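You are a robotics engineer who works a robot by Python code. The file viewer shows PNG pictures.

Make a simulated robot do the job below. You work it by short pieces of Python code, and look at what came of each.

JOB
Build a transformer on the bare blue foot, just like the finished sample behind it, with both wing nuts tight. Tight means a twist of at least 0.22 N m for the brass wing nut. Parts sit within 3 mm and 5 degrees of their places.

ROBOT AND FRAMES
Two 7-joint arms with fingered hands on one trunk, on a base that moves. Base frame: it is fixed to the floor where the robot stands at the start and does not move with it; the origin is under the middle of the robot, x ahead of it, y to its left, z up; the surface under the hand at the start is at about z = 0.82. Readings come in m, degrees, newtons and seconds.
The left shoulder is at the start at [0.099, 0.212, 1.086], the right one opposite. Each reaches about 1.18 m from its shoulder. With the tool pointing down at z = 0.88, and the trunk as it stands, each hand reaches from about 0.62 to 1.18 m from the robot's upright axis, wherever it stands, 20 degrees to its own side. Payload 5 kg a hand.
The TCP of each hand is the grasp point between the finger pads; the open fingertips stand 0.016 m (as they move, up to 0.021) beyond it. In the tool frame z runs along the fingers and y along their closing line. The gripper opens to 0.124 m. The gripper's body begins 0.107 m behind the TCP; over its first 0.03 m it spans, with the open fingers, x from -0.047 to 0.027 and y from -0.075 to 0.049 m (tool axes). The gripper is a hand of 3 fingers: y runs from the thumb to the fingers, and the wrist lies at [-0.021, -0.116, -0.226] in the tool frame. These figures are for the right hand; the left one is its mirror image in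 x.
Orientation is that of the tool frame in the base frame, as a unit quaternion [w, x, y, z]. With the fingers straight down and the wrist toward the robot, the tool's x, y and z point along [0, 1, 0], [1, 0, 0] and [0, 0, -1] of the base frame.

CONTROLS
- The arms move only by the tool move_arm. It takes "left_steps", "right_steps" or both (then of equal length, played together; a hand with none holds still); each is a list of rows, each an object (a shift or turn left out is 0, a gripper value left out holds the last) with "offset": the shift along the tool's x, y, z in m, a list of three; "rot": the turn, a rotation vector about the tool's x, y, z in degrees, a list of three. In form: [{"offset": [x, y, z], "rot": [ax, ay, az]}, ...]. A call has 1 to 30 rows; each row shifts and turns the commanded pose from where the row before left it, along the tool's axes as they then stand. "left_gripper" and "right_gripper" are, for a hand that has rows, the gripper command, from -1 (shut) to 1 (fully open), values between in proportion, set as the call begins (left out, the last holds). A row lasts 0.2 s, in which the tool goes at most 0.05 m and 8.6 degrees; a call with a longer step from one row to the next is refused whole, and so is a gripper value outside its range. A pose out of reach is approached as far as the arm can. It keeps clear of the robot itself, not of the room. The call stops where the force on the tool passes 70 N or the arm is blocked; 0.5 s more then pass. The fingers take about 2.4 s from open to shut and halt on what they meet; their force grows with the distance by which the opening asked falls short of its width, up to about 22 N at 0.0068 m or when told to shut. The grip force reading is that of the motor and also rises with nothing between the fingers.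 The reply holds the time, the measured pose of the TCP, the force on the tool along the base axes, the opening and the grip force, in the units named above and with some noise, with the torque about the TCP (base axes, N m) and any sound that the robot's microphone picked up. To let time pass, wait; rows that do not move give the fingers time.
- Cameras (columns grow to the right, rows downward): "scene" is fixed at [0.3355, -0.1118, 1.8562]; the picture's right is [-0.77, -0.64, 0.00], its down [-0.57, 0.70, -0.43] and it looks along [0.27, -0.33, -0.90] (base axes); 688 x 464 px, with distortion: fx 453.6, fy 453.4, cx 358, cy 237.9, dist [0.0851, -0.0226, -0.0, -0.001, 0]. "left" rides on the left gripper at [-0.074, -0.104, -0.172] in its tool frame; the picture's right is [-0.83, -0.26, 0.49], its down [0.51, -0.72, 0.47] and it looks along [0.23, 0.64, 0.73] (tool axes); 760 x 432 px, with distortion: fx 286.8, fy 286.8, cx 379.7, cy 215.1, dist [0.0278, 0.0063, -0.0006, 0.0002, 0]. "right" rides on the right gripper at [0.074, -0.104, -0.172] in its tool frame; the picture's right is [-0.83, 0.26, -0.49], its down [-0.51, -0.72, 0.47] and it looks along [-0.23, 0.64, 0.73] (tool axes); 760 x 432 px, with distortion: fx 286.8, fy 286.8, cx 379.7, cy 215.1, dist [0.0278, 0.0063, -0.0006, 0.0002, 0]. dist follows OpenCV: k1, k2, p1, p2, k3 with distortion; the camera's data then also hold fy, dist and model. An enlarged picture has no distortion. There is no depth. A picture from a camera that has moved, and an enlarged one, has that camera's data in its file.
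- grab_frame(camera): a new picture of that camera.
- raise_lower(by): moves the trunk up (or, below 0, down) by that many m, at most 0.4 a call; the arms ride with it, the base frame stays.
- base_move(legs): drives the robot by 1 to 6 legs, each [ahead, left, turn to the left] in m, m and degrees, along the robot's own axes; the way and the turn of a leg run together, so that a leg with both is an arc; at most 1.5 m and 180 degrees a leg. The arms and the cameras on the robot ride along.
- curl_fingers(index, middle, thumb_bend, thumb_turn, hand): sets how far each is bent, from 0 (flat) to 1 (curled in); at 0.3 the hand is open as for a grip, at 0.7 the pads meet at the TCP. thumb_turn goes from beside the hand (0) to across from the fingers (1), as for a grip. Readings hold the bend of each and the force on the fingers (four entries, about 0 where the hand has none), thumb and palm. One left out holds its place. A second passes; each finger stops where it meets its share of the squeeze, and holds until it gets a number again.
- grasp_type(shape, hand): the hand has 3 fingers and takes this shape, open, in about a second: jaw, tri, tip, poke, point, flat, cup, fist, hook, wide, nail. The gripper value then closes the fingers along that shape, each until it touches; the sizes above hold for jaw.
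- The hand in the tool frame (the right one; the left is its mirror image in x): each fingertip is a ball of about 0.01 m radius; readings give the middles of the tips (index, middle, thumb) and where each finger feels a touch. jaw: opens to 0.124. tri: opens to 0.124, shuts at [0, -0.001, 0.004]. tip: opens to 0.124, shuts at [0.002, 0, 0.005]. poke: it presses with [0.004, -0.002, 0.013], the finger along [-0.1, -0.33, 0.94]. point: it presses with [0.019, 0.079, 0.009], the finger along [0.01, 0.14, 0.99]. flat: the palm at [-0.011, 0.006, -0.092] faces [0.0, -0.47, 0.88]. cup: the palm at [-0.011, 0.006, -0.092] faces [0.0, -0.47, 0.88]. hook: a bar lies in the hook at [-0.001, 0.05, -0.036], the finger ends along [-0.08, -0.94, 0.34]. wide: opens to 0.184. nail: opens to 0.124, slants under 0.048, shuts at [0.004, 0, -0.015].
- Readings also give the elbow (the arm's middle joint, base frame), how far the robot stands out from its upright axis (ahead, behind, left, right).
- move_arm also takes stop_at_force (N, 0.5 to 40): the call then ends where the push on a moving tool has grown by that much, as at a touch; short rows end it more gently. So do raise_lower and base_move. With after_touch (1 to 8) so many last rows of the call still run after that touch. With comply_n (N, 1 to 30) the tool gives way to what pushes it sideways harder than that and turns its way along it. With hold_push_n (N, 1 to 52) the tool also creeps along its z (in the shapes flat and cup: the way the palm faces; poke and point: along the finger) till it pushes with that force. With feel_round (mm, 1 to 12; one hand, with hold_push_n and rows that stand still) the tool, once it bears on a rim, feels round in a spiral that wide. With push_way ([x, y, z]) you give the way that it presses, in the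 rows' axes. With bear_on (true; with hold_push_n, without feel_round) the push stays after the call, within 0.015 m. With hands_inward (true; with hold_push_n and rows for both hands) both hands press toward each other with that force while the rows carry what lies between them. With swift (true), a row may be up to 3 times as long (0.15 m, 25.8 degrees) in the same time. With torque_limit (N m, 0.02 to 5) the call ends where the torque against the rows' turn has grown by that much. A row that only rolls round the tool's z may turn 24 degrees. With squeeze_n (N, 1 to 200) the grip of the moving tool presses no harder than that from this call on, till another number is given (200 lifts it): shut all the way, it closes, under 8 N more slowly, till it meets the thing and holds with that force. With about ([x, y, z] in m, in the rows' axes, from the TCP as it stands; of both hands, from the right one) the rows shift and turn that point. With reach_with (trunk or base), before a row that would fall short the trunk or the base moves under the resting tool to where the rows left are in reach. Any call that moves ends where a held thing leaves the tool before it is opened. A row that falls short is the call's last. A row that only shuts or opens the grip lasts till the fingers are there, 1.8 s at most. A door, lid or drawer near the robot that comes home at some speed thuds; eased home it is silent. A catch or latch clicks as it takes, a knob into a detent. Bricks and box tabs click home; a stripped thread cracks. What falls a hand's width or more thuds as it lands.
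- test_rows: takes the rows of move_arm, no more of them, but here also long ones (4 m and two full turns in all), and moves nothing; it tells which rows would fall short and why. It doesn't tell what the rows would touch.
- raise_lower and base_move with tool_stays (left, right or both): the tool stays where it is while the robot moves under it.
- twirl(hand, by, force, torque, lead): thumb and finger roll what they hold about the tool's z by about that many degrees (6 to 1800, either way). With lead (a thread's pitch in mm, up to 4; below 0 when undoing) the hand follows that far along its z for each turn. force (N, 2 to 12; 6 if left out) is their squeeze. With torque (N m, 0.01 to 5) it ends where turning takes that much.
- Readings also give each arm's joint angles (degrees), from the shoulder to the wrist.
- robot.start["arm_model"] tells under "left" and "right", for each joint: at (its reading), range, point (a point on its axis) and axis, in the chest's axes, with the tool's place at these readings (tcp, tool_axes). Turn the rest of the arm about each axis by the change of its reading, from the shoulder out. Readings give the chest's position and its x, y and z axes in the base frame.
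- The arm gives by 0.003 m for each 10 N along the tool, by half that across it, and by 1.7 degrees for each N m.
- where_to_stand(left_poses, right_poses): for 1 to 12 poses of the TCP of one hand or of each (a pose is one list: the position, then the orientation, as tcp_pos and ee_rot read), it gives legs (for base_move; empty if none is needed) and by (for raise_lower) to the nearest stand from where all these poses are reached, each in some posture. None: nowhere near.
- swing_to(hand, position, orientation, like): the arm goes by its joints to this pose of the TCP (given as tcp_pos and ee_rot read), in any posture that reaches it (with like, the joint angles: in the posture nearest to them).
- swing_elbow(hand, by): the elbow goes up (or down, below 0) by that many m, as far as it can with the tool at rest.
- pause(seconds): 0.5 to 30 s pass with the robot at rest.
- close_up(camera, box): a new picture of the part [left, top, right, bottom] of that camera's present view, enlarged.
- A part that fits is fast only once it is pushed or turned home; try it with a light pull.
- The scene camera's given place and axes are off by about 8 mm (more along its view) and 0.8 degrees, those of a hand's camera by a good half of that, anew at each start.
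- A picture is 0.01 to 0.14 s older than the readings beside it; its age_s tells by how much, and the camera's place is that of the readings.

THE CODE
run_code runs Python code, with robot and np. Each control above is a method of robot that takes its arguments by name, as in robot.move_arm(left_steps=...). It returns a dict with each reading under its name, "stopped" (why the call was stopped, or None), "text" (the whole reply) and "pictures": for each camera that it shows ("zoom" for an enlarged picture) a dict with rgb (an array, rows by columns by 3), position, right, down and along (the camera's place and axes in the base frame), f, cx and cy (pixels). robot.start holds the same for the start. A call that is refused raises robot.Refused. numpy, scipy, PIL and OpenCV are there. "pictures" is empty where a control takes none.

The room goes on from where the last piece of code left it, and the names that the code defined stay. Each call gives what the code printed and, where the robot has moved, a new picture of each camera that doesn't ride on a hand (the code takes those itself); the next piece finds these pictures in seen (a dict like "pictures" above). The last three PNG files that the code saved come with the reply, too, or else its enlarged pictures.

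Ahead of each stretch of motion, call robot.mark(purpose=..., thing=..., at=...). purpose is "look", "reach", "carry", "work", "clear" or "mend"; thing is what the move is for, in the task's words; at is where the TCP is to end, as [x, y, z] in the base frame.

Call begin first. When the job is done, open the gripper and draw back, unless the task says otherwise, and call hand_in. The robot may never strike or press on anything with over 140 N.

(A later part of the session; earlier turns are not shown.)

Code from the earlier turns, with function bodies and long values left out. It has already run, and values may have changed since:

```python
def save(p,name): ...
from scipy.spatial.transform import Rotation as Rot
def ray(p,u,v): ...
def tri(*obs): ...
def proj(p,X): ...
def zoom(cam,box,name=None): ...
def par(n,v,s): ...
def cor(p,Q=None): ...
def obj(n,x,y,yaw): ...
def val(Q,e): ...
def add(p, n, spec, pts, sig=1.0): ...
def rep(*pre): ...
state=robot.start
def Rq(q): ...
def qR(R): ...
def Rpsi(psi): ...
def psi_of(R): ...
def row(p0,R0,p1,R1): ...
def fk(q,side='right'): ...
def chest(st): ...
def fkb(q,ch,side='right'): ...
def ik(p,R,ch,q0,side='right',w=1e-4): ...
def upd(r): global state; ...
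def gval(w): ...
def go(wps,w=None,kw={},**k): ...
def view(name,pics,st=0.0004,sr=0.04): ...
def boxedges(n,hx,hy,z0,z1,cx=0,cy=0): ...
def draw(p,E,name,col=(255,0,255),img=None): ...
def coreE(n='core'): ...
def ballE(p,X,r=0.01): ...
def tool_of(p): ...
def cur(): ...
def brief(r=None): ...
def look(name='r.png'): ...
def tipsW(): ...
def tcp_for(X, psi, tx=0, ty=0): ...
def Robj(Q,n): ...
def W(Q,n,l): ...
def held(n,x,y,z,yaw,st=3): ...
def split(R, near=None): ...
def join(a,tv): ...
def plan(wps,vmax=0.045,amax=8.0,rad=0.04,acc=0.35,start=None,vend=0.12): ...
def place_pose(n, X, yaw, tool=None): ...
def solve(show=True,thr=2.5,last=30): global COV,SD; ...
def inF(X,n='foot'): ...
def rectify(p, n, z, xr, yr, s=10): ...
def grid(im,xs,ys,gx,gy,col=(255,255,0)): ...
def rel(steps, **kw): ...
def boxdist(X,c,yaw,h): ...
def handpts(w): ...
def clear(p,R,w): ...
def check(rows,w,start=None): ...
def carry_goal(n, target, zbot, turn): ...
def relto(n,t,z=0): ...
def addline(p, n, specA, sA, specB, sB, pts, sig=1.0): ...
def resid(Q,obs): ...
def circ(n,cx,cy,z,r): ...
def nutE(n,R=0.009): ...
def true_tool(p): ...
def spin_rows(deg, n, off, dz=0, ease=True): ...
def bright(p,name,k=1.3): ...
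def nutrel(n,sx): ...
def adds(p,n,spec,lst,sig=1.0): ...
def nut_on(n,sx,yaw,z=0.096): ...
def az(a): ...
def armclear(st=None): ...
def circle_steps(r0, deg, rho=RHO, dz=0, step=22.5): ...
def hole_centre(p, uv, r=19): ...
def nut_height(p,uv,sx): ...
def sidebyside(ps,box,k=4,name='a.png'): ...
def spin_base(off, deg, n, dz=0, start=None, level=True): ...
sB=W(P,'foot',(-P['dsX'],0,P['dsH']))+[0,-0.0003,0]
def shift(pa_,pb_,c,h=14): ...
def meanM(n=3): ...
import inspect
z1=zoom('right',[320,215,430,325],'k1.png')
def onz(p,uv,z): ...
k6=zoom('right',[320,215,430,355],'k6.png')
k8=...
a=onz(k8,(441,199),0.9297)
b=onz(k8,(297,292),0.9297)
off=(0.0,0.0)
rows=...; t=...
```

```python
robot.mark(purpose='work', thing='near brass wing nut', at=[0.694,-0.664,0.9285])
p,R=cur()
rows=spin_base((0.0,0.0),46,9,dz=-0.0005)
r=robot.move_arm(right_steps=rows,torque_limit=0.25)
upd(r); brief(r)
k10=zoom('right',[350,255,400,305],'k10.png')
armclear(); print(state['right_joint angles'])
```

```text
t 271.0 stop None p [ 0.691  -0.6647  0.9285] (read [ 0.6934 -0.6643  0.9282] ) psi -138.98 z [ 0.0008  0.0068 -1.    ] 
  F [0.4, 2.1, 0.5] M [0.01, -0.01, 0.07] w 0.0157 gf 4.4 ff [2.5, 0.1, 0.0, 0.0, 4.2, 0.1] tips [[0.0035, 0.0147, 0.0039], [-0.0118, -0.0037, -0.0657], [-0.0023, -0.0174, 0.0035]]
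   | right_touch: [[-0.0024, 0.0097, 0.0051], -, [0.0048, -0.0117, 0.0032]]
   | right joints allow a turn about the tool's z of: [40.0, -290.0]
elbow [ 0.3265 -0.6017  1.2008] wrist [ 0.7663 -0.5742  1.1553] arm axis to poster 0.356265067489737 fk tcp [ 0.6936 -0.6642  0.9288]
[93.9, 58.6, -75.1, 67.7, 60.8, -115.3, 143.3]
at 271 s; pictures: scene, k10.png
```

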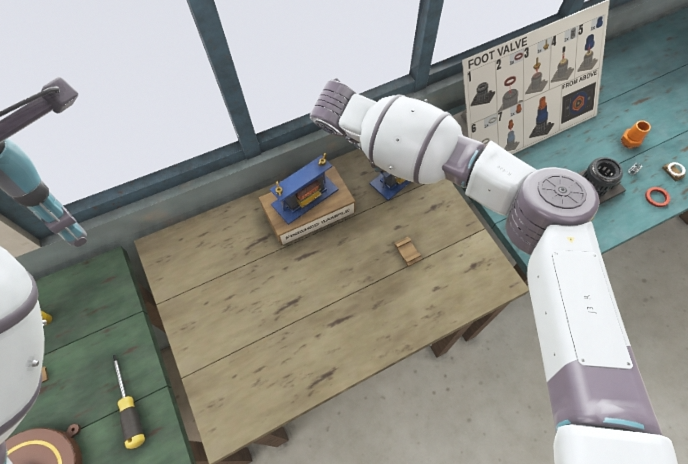

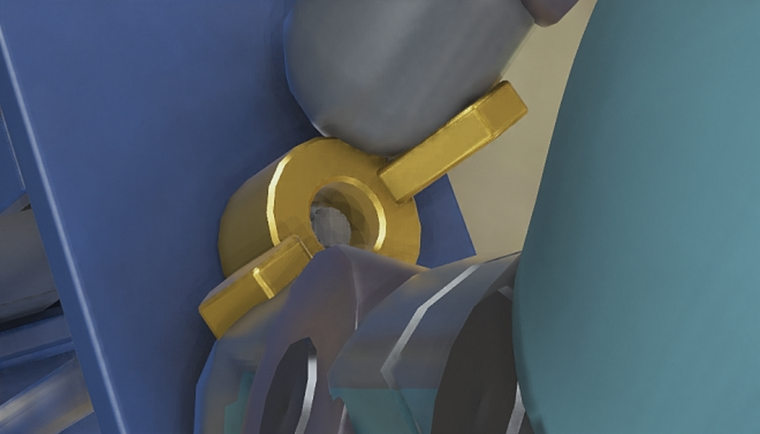

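```python
a=onz(k10,(513,92),0.9297); b=onz(k10,(222,305),0.9297)
wz=np.degrees(np.arctan2(*(a-b)[[1,0]])); print('wing',wz)
p,R=cur(); ps=psi_of(R)
psn=(wz%180)+45; print('psi next',psn)
tot=psn-ps
rows=[{'offset':[0,0,0],'rot':[0,0,-4]},{'offset':[0,0,-0.002],'rot':[0,0,-6]},
      {'offset':[0,0,-0.008],'rot':[0,0,-5]},{'offset':[0,0,-0.012],'rot':[0,0,-6]},{'offset':[0,0,-0.006],'rot':[0,0,-8]}]
rest=tot-29-8
wts=np.array([12,15,17,17,17,17,17,17,15,12.]); wts*=rest/wts.sum()
rows+=[{'offset':[0,0,0],'rot':[0,0,-float(x)]} for x in wts]
rows+=[{'offset':[0,0,0.002],'rot':[0,0,-6]},{'offset':[0,0,0.006],'rot':[0,0,-2]},{'offset':[0,0,0.010],'rot':[0,0,0]},{'offset':[0,0,0.007],'rot':[0,0,0]},{'offset':[0,0,0.003],'rot':[0,0,0]}]
t=robot.test_rows(right_steps=rows); print(t['text'][:300]); print(check(rows,0.027), wts)
if 'every row is in reach' in t['text'] and 40<psn<70:
    robot.mark(purpose='reach', thing='near brass wing nut', at=[0.694,-0.664,0.9285])
    r=robot.move_arm(right_steps=rows,right_gripper=gval(0.027))
    upd(r); brief(r)
    k11=zoom('right',[320,215,430,325],'k11.png')
    armclear()
```

```text
wing -170.73649722923957
psi next 54.263502770760425
every row is in reach
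right fingertips at the last pose, as now bent (base frame): [[0.7, -0.651, 0.924], [0.701, -0.676, 0.993], [0.685, -0.68, 0.925]]
{'box': 0.077, 'smp': 0.049, 'wall': 0.078, 'poster': 0.117} [12.0187 15.0234 17.0265 17.0265 17.0265 17.0265 17.0265 17.0265 15.0234 12.0187]
t 275.6 stop None p [ 0.694  -0.6636  0.9288] (read [ 0.6932 -0.664   0.9282] ) psi 54.08 z [ 0.0076  0.0071 -0.9999] 
  F [-0.1, 0.4, 0.8] M [0.01, 0.03, 0.01] w 0.0263 gf 0.0 ff [0.1, 0.1, 0.1, 0.0, 0.6, 0.0] tips [[0.0021, 0.0229, 0.0058], [-0.0128, -0.0041, -0.0573], [0.0002, -0.0245, 0.0028]]
   | right_touch: [-, -, [0.0044, -0.0281, 0.0164]]
   | right joints allow a turn about the tool's z of: [230.0, -100.0]
elbow [ 0.2186 -0.6602  1.2276] wrist [ 0.6405 -0.7731  1.1534] arm axis to poster 0.1760978215414609 fk tcp [ 0.6934 -0.6651  0.9293]
at 276 s; pictures: scene, k11.png
```

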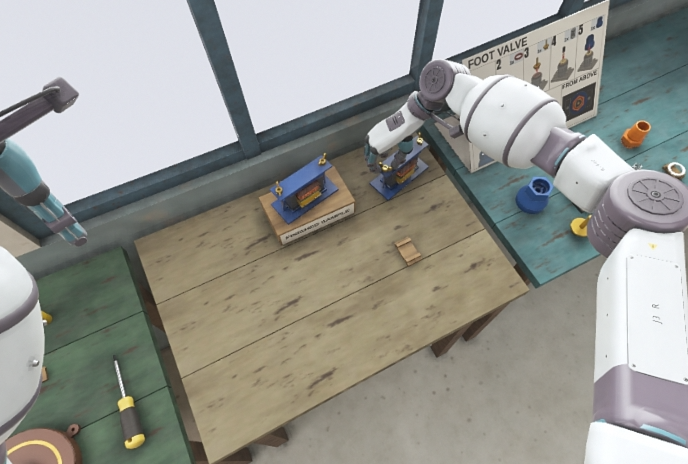

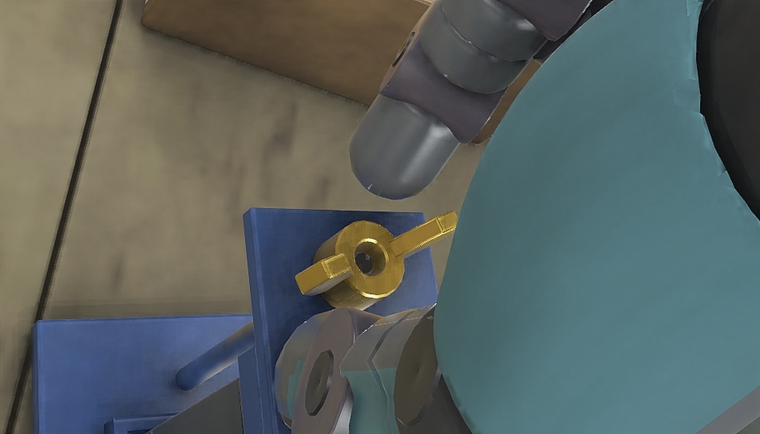

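```python
robot.mark(purpose='work', thing='near brass wing nut', at=[0.694,-0.664,0.929])
off=(0.0,-0.0005)
rows=[{'offset':[0,0,-0.0003],'rot':[0,0,0]}]+spin_base(off,140,28,dz=-0.0001)
t=robot.test_rows(right_steps=rows); print(t['text'][:300])
if 'every row is in reach' in t['text']:
    r=robot.move_arm(right_steps=rows,right_gripper=gval(0.0145),torque_limit=0.27)
    upd(r); brief(r)
    k12=zoom('right',[320,215,430,325],'k12.png')
```

```text
every row is in reach
right fingertips at the last pose, as now bent (base frame): [[0.697, -0.688, 0.922], [0.68, -0.662, 0.985], [0.692, -0.641, 0.925]]
t 282.7 stop None p [ 0.692  -0.6641  0.9295] (read [ 0.6938 -0.6641  0.9284] ) psi -85.50 z [-0.0029 -0.012  -0.9999] 
  F [2.1, 0.2, 1.1] M [-0.02, 0.0, 0.12] w 0.0143 gf 0.6 ff [6.3, 0.1, 0.0, 0.1, 3.9, 0.0] tips [[0.0029, 0.0172, 0.0052], [-0.0134, -0.004, -0.058], [-0.0033, -0.0178, 0.0043]]
   | right_touch: [[-0.003, 0.0147, 0.0056], -, [0.0052, -0.0159, 0.0035]]
   | right joints allow a turn about the tool's z of: [90.0, -240.0]
at 283 s; pictures: scene, k12.png
```

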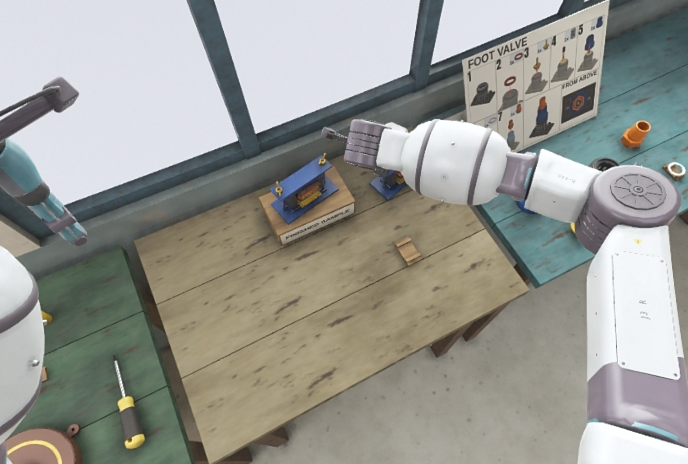

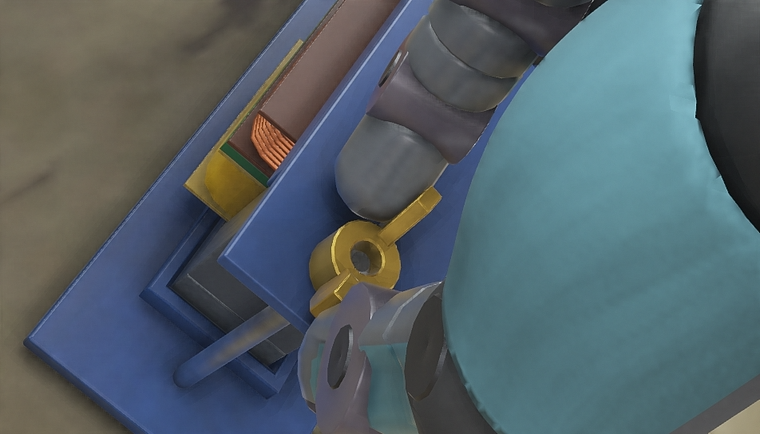

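```python
robot.mark(purpose='work', thing='near brass wing nut', at=[0.694,-0.664,0.9285])
rows=spin_base((0.0,-0.0003),62,14,dz=-0.0004)
t=robot.test_rows(right_steps=rows); print(t['text'][:100]); print(check(rows,0.0145))
if 'every row is in reach' in t['text']:
    r=robot.move_arm(right_steps=rows,torque_limit=0.17)
    upd(r); brief(r)
    k13=zoom('right',[320,215,430,325],'k13.png')
    print(state['right_joint angles'])
```

```text
every row is in reach
right fingertips at the last pose, as now bent (base frame): [[0.681, -0.677, 
{'box': 0.083, 'smp': 0.047, 'wall': 0.064, 'poster': 0.175}
t 287.2 stop stopped in row 13 (right hand): the torque grew by the amount asked; the commanded pose is now the measured one p [ 0.6923 -0.6664  0.9287] (read [ 0.6943 -0.6663  0.9282] ) psi -140.78 z [-0.0135  0.0015 -0.9999] 
  F [2.1, -1.2, 1.7] M [-0.03, -0.02, 0.23] w 0.0144 gf 0.5 ff [8.1, 0.1, 0.1, 0.0, 6.1, 0.0] tips [[0.0029, 0.0172, 0.0052], [-0.0134, -0.004, -0.058], [-0.0055, -0.0195, 0.0043]]
   | right_touch: [[-0.0031, 0.0155, 0.0067], -, [0.002, -0.0178, 0.0037]]
   | right joints allow a turn about the tool's z of: [30.0, -300.0]
   | stopped in row 13 (right hand): the torque grew by the amount asked; the commanded pose is now the measured one
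[96.9, 57.9, -80.2, 65.8, 63.6, -114.8, 144.9]
at 287 s; pictures: scene, k13.png
```

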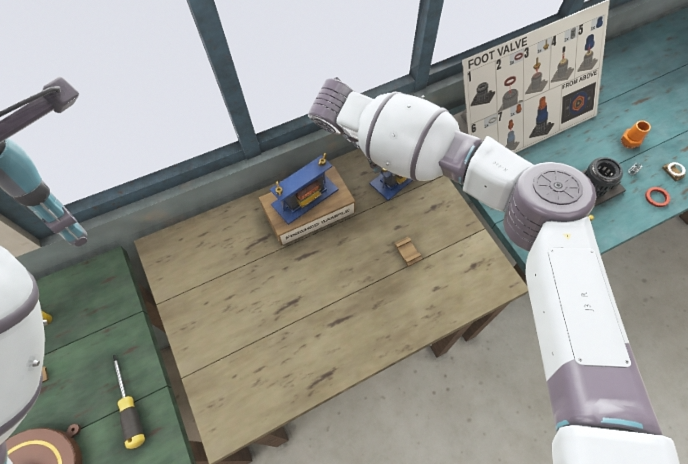

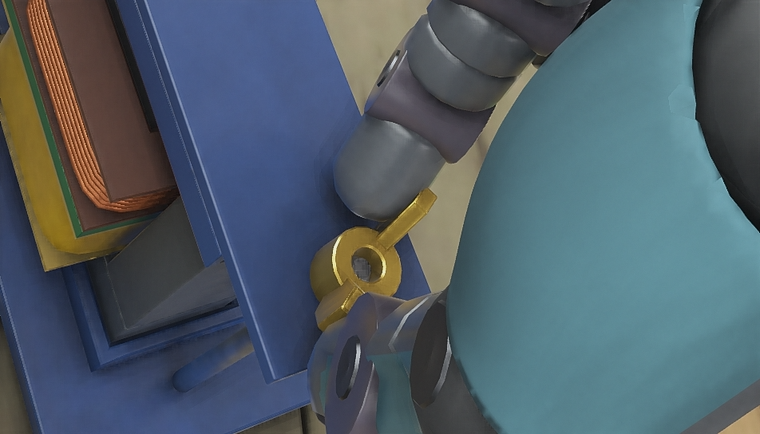

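```python
robot.mark(purpose='work', thing='near brass wing nut', at=[0.694,-0.665,0.9285])
rows=spin_base((0.0,-0.001),18,6,dz=0.0)
t=robot.test_rows(right_steps=rows); print(t['text'][:100]); print(check(rows,0.0145))
if 'every row is in reach' in t['text']:
    r=robot.move_arm(right_steps=rows,torque_limit=0.11)
    upd(r); brief(r)
    meanM(2)
    k14=zoom('right',[320,215,430,325],'k14.png')
    print(state['right_joint angles'])
```

```text
every row is in reach
right fingertips at the last pose, as now bent (base frame): [[0.679, -0.674, 
{'box': 0.087, 'smp': 0.051, 'wall': 0.056, 'poster': 0.18}
t 288.3 stop stopped in row 4 (right hand): the torque grew by the amount asked; the commanded pose is now the measured one p [ 0.6921 -0.6661  0.9293] (read [ 0.6957 -0.6651  0.9287] ) psi -144.83 z [-0.0086  0.0001 -1.    ] 
  F [1.8, -0.3, 0.2] M [-0.03, -0.02, 0.28] w 0.0142 gf 0.8 ff [8.8, 0.0, 0.1, 0.0, 8.2, 0.0] tips [[0.004, 0.0173, 0.0053], [-0.0134, -0.004, -0.058], [-0.0064, -0.0203, 0.0028]]
   | right_touch: [[-0.0027, 0.0164, 0.0051], -, [0.0012, -0.0179, 0.0039]]
   | right joints allow a turn about the tool's z of: [30.0, -300.0]
   | stopped in row 4 (right hand): the torque grew by the amount asked; the commanded pose is now the measured one
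M [0.27 0.3 ] mean [ 0.005 -0.01   0.285] F [ 1.245 -0.455  0.05 ]
[[ 0.0029  0.0176  0.0047]
 [-0.0064 -0.0203  0.0028]]
([[-0.0028, 0.0161, 0.0051], None, [0.0009, -0.0177, 0.0043]], [9.0, 0.0, 0.0, 0.0, 8.2, 0.1])
[98.9, 57.4, -82.8, 64.0, 66.8, -115.0, 148.3]
at 289 s; pictures: scene, k14.png
```

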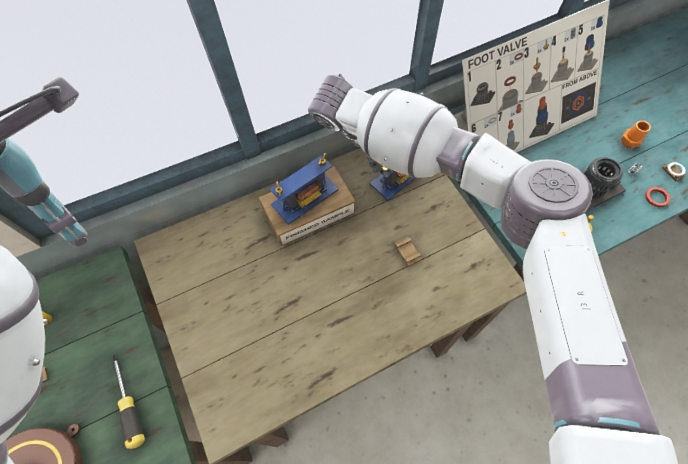

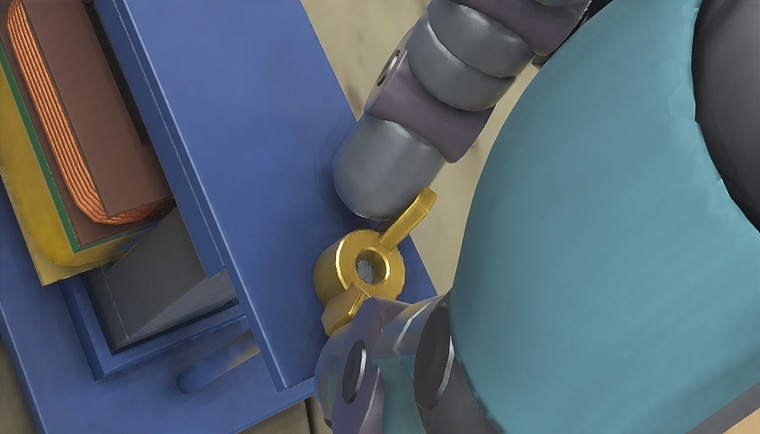

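```python
for nm,k,A,B in (('k12',k12,(435,190),(322,303)),('k13',k13,(432,191),(325,315)),('k14',k14,(431,189),(330,322))):
    a=onz(k,A,0.9297); b=onz(k,B,0.9297); print(nm,np.degrees(np.arctan2(*(a-b)[[1,0]])))
from PIL import Image
im=np.hstack([k[ 'rgb'][170:350,290:460] for k in (k12,k13,k14)])
Image.fromarray(im).resize((im.shape[1]*3,im.shape[0]*3),Image.LANCZOS).save('cmp.png')
k15=zoom('right',[290,215,400,345],'k15.png')
k16=look('k16.png')
```

```text
k12 -110.0862171186247
k13 -162.0013842730485
k14 -163.10057926509856
at 289 s; pictures: cmp.png, k15.png, k16.png
```

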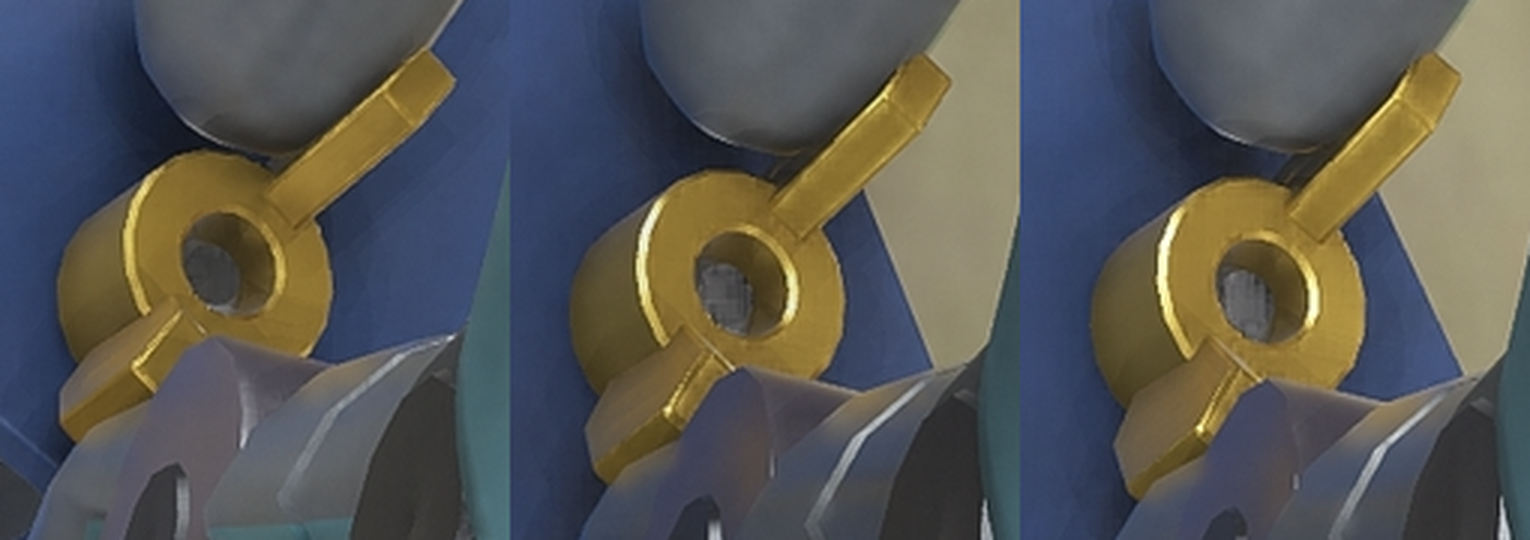

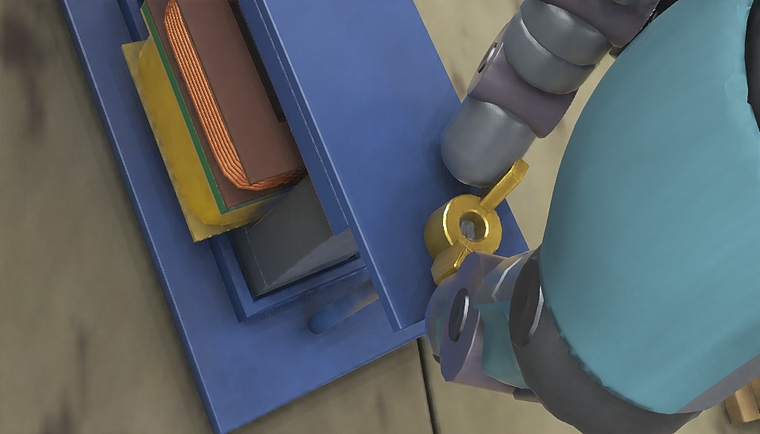

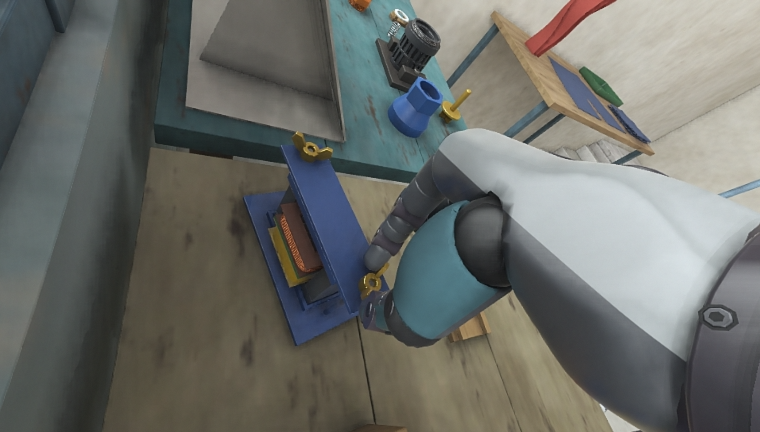

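```python
k17=zoom('right',[275,120,355,175],'k17.png')
print(state['text'][-700:])
```

```text
ent: [0.02, -0.01, 0.3]
right_width: 0.0143
right_gripper_force: 0.6
right_shape: tip
right_bend: [0.64, 0.94, 0.66, 1.0]
right_finger forces: [9.0, 0.0, 0.0, 0.0, 8.2, 0.1]
right_fingertips: [[0.0029, 0.0176, 0.0047], [-0.0134, -0.004, -0.058], [-0.0064, -0.0203, 0.0028]]
right_touch: [[-0.0028, 0.0161, 0.0051], -, [0.0009, -0.0177, 0.0043]]
right_joint angles: [98.9, 57.4, -82.8, 64.0, 66.8, -115.0, 148.3]
right_elbow: [0.3413, -0.5938, 1.2155]
trunk travel left (down, up): [-0.474, 0.089]
robot x, y, heading: [-0.0016, 0.0013, -0.0]
stands out: [0.903, 0.26, 0.293, 0.718]
chest position: [0.0421, -0.0009, 1.2906]
chest axes: [[0.9193, 0.0, -0.3935], [0.0, 1.0, 0.0], [0.3935, 0.0, 0.9193]]
at 289 s; pictures: k17.png
```

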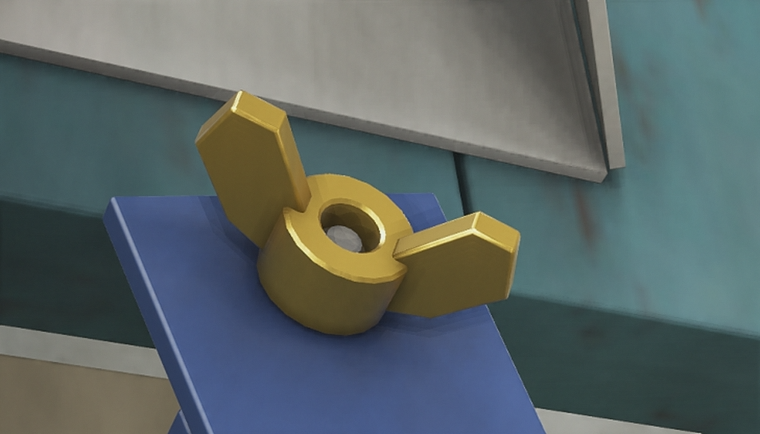

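```python
a=onz(k17,(241,92),0.9297); b=onz(k17,(519,233),0.9297); print(a,b,np.linalg.norm(a-b),np.degrees(np.arctan2(*(a-b)[[1,0]])))
a=onz(k17,(286,115),0.9297); b=onz(k17,(479,213),0.9297); print(a,b,np.linalg.norm(a-b),np.degrees(np.arctan2(*(a-b)[[1,0]])))
# when left
a=onz(k6,(379,197),0.9297); b=onz(k6,(266,259),0.9297); print(a,b,np.linalg.norm(a-b),np.degrees(np.arctan2(*(a-b)[[1,0]])))
Image.fromarray(k6['rgb'][170:300,240:410]).resize((170*6,130*6),Image.LANCZOS).save('cmp.png')
```

```text
[ 0.6939 -0.7989  0.9297] [ 0.6721 -0.7766  0.9297] 0.031161996600051277 -45.61690926502371
[ 0.6905 -0.7954  0.9297] [ 0.6753 -0.7799  0.9297] 0.021648732329104678 -45.659833527710624
[ 0.6839 -0.7933  0.9297] [ 0.6587 -0.7667  0.9297] 0.03662810559046627 -46.620028269473316
at 289 s; pictures: cmp.png
```

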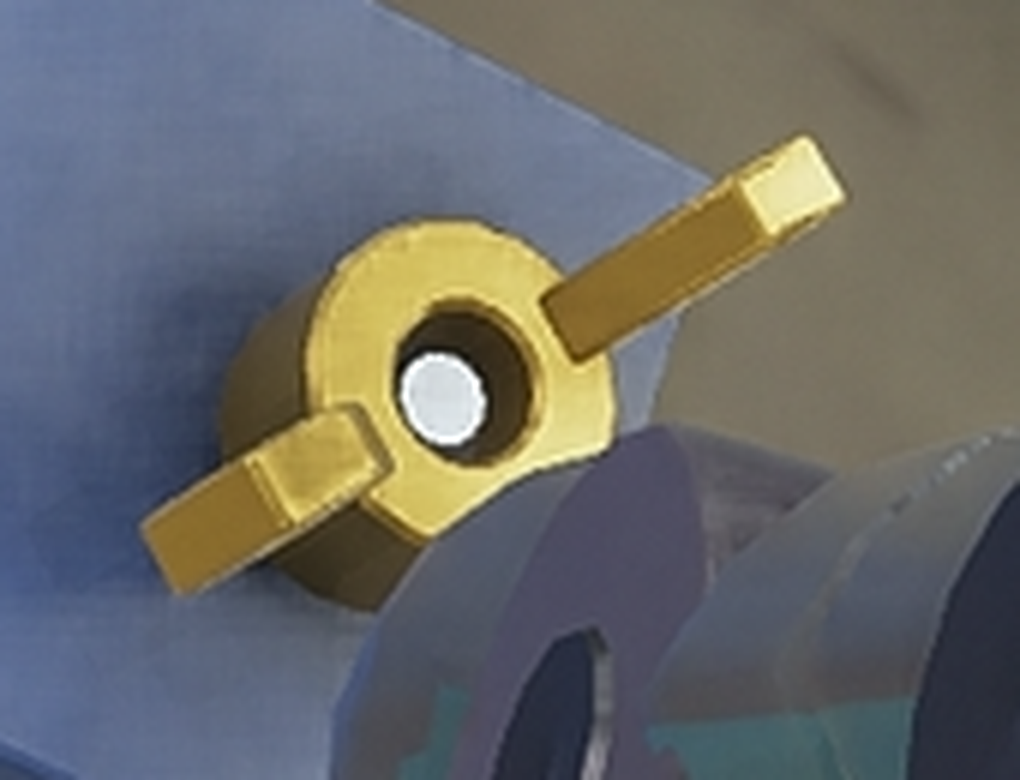

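```python
robot.mark(purpose='clear', thing='near brass wing nut', at=[0.694,-0.665,0.957])
rows=spin_base((0.0,-0.001),-24,4,dz=0.001)
for d,a_ in ((0.006,-2),(0.012,-3),(0.011,-6)):
    rows.append({'offset':[0,0,-d],'rot':[0,0,a_]})
r=robot.move_arm(right_steps=rows,right_gripper=gval(0.027))
upd(r); brief(r)
tgt=tcp_for(np.array([sB[0],sB[1],0.9288]),-1,0.0003,-0.001)
wps=[(tgt+np.array([0,0,0.032]),-1),(tgt,-1)]
rows=plan(wps,vmax=0.028,rad=0.006); rows=rows[0] if isinstance(rows,tuple) else rows
ck=check(rows,0.027); print(len(rows),ck)
if min(ck.values())>0.04 and abs(cur()[0][2]-0.958)<0.004:
    robot.mark(purpose='reach', thing='far brass wing nut', at=[float(x) for x in tgt])
    go(wps,vmax=0.028,rad=0.006)
    k18=zoom('right',[320,215,430,325],'k18.png')
    armclear()
```

```text
t 291.3 stop None p [ 0.6921 -0.6651  0.9584] (read [ 0.6942 -0.666   0.9584] ) psi -110.72 z [-0.0131 -0.0083 -0.9999] 
  F [-0.6, -0.1, -0.2] M [0.0, 0.01, 0.01] w 0.0274 gf 0.1 ff [0.1, 0.1, 0.1, 0.0, 0.0, 0.0] tips [[0.0021, 0.0236, 0.0049], [-0.0138, -0.0033, -0.0564], [0.0, -0.0248, 0.0034]]
   | right joints allow a turn about the tool's z of: [60.0, -270.0]
18 {'box': 0.099, 'smp': 0.062, 'wall': 0.11, 'poster': 0.079}
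18 rows
t 295.2 stop None p [ 0.6818 -0.7881  0.9274] (read [ 0.6809 -0.7876  0.9288] ) psi -0.75 z [ 0.005   0.0069 -1.    ] 
  F [1.0, 0.6, 0.4] M [-0.01, -0.01, 0.0] w 0.0274 gf 0.0 ff [0.1, 0.1, 0.0, 0.1, 0.0, 0.0] tips [[0.0021, 0.0236, 0.0049], [-0.0138, -0.0033, -0.0564], [0.0, -0.0248, 0.0034]]
   | right joints allow a turn about the tool's z of: [170.0, -60.0]
elbow [ 0.1526 -0.6813  1.2542] wrist [ 0.5643 -0.8093  1.1524] arm axis to poster 0.1832943076287314 fk tcp [ 0.6811 -0.788   0.9275]
at 295 s; pictures: scene, k18.png
```

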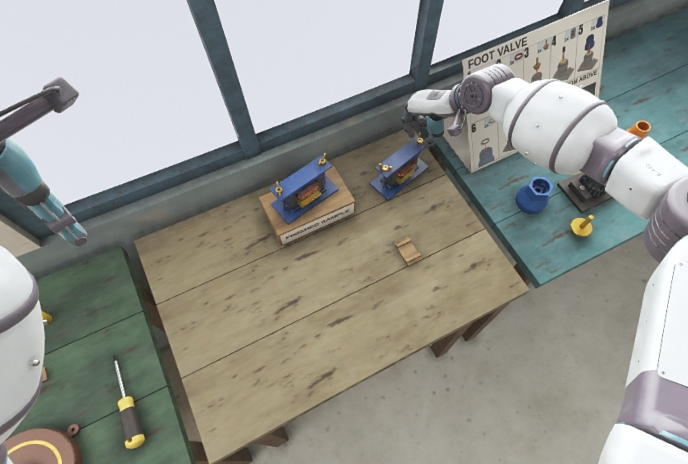

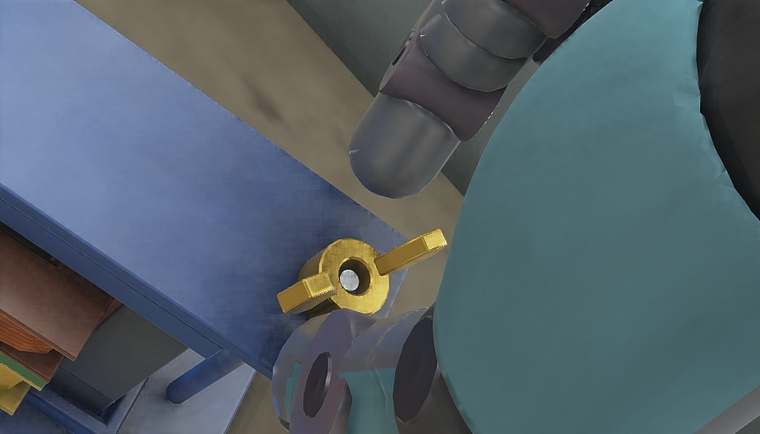

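```python
p,R=cur()
def intool(pic,uv,z,p,R): return R.inv().apply(onz(pic,uv,z)-p)
d=intool(k18,(354,274),0.9208,p,R)-intool(k18,(369,257),0.9208,p,R)
print(d)
robot.mark(purpose='work', thing='far brass wing nut', at=[0.678,-0.7875,0.9285])
rows=[{'offset':[float(d[0]),float(d[1]),-0.0004],'rot':[0,0,0]}]+spin_base((0.0,-0.001),56,14,dz=0.0)
t=robot.test_rows(right_steps=rows); print(t['text'][:100])
if 'every row is in reach' in t['text'] and np.linalg.norm(d)<0.005:
    r=robot.move_arm(right_steps=rows,right_gripper=gval(0.0145),torque_limit=0.28)
    upd(r); brief(r)
    k19=zoom('right',[320,215,430,325],'k19.png')
```

```text
[ 0.0018 -0.0045 -0.    ]
every row is in reach
right fingertips at the last pose, as now bent (base frame): [[0.691, -0.806, 
t 298.1 stop stopped in row 10 (right hand): the torque grew by the amount asked; the commanded pose is now the measured one p [ 0.6779 -0.7869  0.929 ] (read [ 0.6781 -0.7852  0.9303] ) psi -31.52 z [ 0.0046  0.0031 -1.    ] 
  F [0.0, 2.2, 0.5] M [0.05, 0.03, 0.21] w 0.0142 gf 0.9 ff [8.4, 0.1, 0.0, 0.0, 6.8, 0.0] tips [[0.0031, 0.0158, 0.0053], [-0.0133, -0.0033, -0.06], [-0.0072, -0.0197, 0.0024]]
   | right_touch: [[-0.003, 0.0142, 0.0053], -, [0.0014, -0.0157, 0.0039]]
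   | right joints allow a turn about the tool's z of: [140.0, -100.0]
   | stopped in row 10 (right hand): the torque grew by the amount asked; the commanded pose is now the measured one
at 298 s; pictures: scene, k19.png
```

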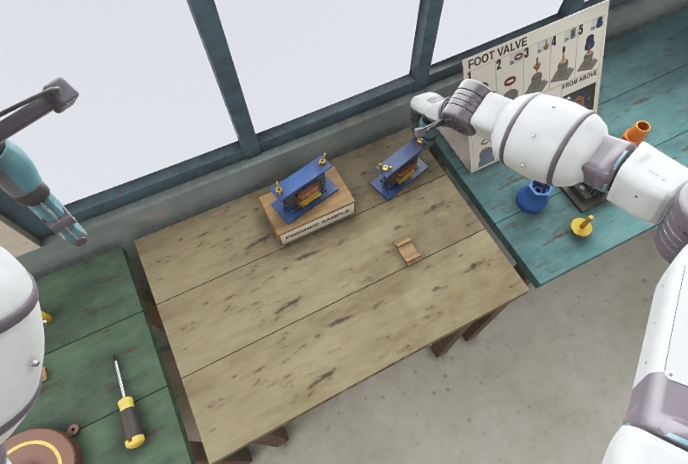

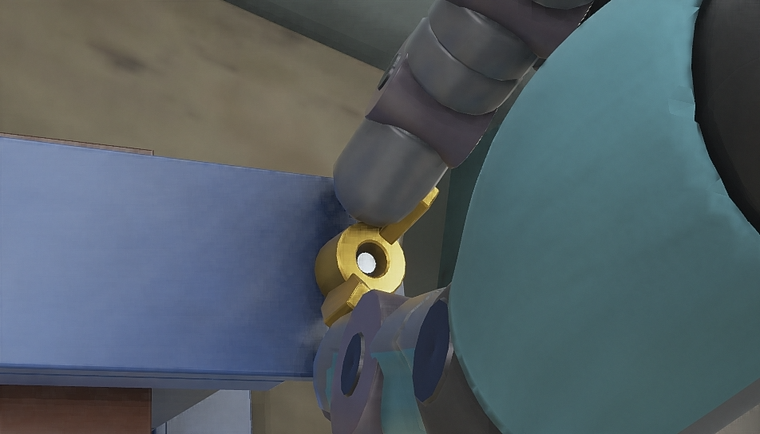

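```python
k20=zoom('right',[355,255,395,305],'k20.png')
im=np.hstack([k['rgb'][170:350,290:460] for k in (z1,k19)])
Image.fromarray(im).resize((im.shape[1]*4,im.shape[0]*4),Image.LANCZOS).save('cmp.png')
```

```text
at 298 s; pictures: k20.png, cmp.png
```

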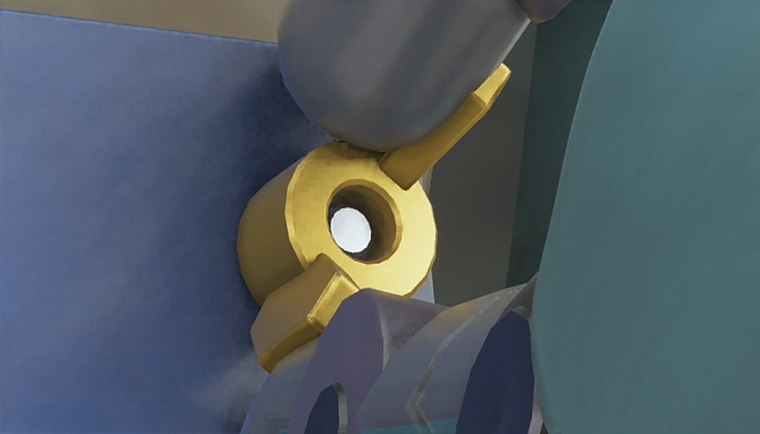

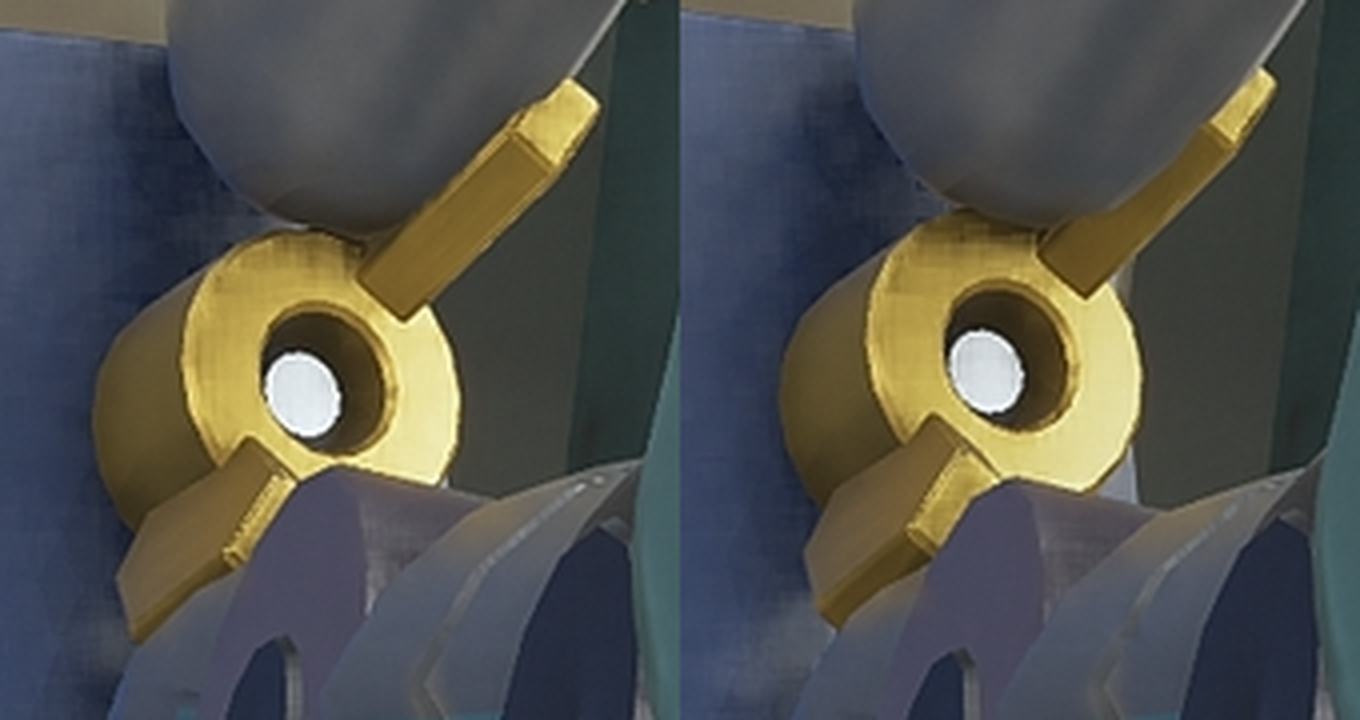

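```python
p,R=cur()
rows=spin_base((0.0,-0.001),-18,3,dz=0.002)
R1=R; p1=p.copy()
for r_ in rows:
    p1=p1+R1.apply(r_['offset']); R1=R1*Rot.from_rotvec(np.radians(r_['rot']))
fin=np.array([0.52,-0.76,1.05])
wps=[(p1+np.array([0,0,0.07]),-8),(fin,0)]
r2=plan(wps,vmax=0.035,rad=0.03,start=(p1,R1)); r2=r2[0] if isinstance(r2,tuple) else r2
rows=rows+r2
print(len(rows)); print(np.round([r_['offset'] for r_ in rows],4))
t=robot.test_rows(right_steps=rows); print(t['text'][:300]); ck=check(rows,0.124); print(ck)
if 'every row is in reach' in t['text'] and min(ck.values())>0.04:
    robot.mark(purpose='clear', thing='finished transformer', at=[float(x) for x in fin])
    r=robot.move_arm(right_steps=rows,right_gripper=1)
    upd(r); brief(r)
    f1=zoom('scene',[362,130,445,205],'f1.png')
    f2=zoom('scene',[260,145,350,235],'f2.png')
    f3=look('f3.png')
```

```text
13
[[ 0.0001 -0.     -0.0007]
 [ 0.0001 -0.     -0.0007]
 [ 0.0001 -0.     -0.0007]
 [ 0.0001  0.     -0.0108]
 [ 0.0001  0.     -0.0216]
 [-0.0001 -0.0055 -0.0299]
 [ 0.0005 -0.0248 -0.0171]
 [ 0.0016 -0.0294 -0.009 ]
 [ 0.0023 -0.0294 -0.009 ]
 [ 0.0031 -0.0293 -0.009 ]
 [ 0.0032 -0.024  -0.0074]
 [ 0.0021 -0.0137 -0.0042]
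 [ 0.0006 -0.0035 -0.0011]]
every row is in reach
right fingertips at the last pose, as now bent (base frame): [[0.536, -0.756, 1.045], [0.516, -0.771, 1.11], [0.5, -0.765, 1.047]]
{'box': 0.194, 'smp': 0.179, 'wall': 0.08, 'poster': 0.075}
t 301.0 stop None p [ 0.5184 -0.7589  1.0505] (read [ 0.5198 -0.7583  1.0512] ) psi -0.73 z [ 0.0012 -0.0046 -1.    ] 
  F [0.5, -0.5, 0.0] M [0.01, -0.01, 0.01] w 0.1157 gf 0.2 ff [0.0, 0.1, 0.0, 0.0, 0.0, 0.0] tips [[0.0002, 0.0698, 0.0029], [-0.0128, -0.0036, -0.0574], [0.0001, -0.0731, 0.0019]]
   | right joints allow a turn about the tool's z of: [120.0, -160.0]
at 302 s; pictures: scene, f1.png, f2.png, f3.png
```

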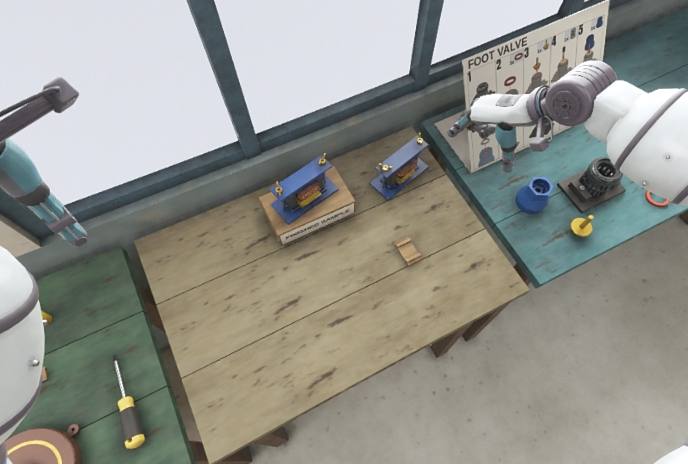

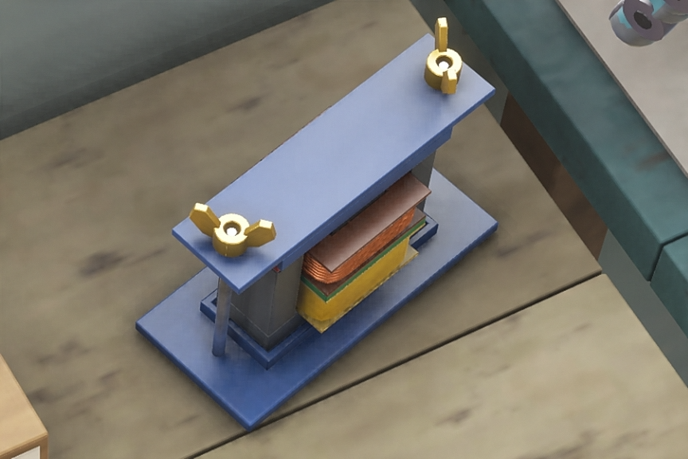

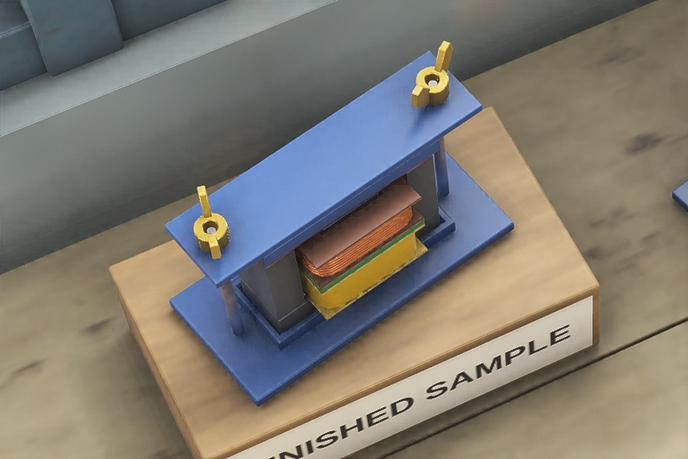

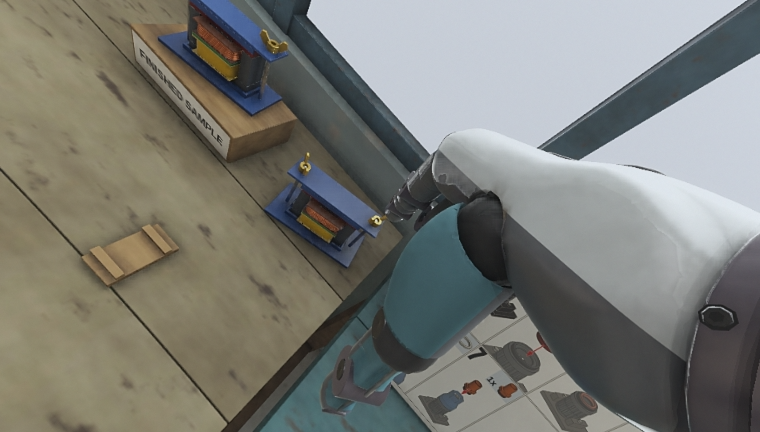

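```python
g1=zoom('right',[255,145,395,275],'g1.png')
g2=zoom('right',[150,0,295,120],'g2.png')
s0=robot.start['pictures']['scene']['rgb']; s1=robot.grab_frame(camera='scene')['pictures']['scene']['rgb']
Image.fromarray(np.hstack([s0,s1])).save('cmp.png')
```

```text
at 305 s; pictures: g1.png, g2.png, cmp.png
```

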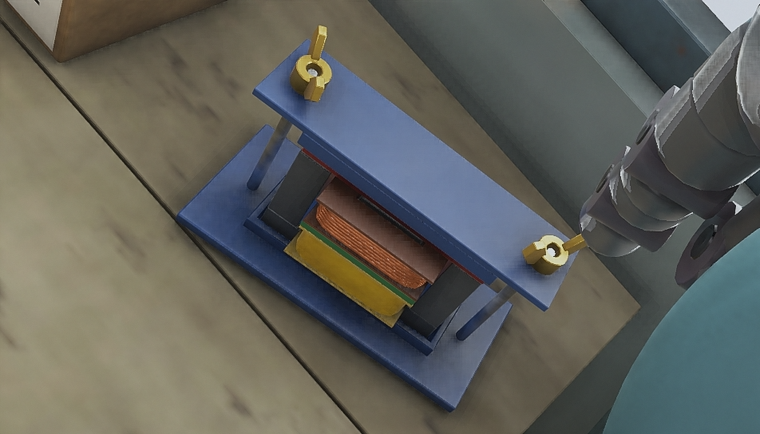

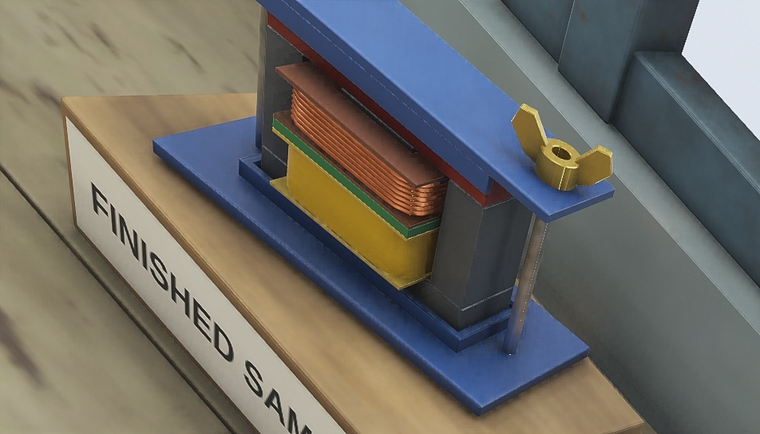

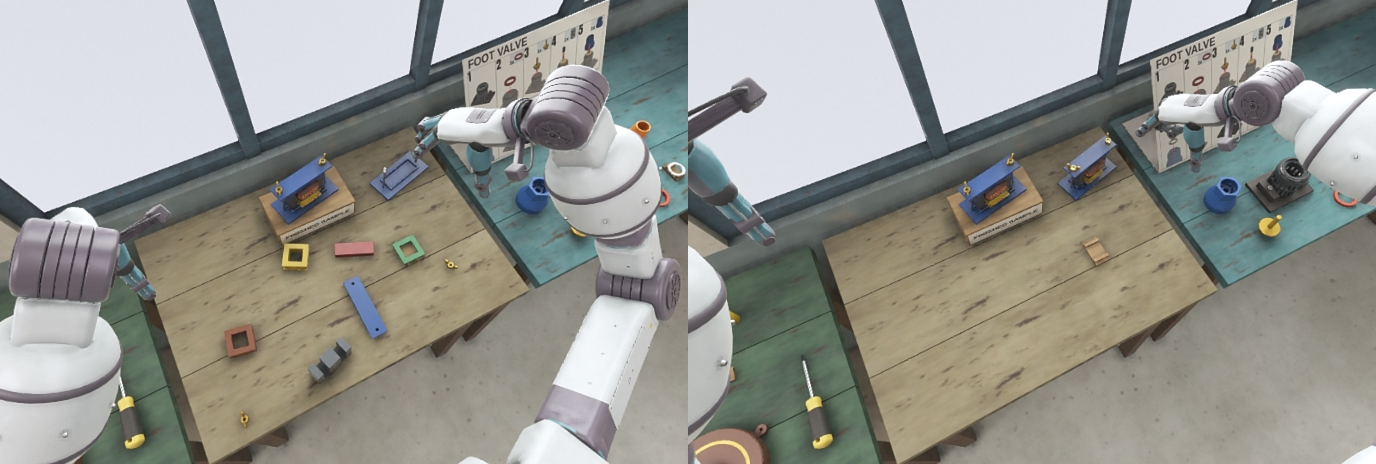

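Request:
hand_in()

```text
Handed in.
```

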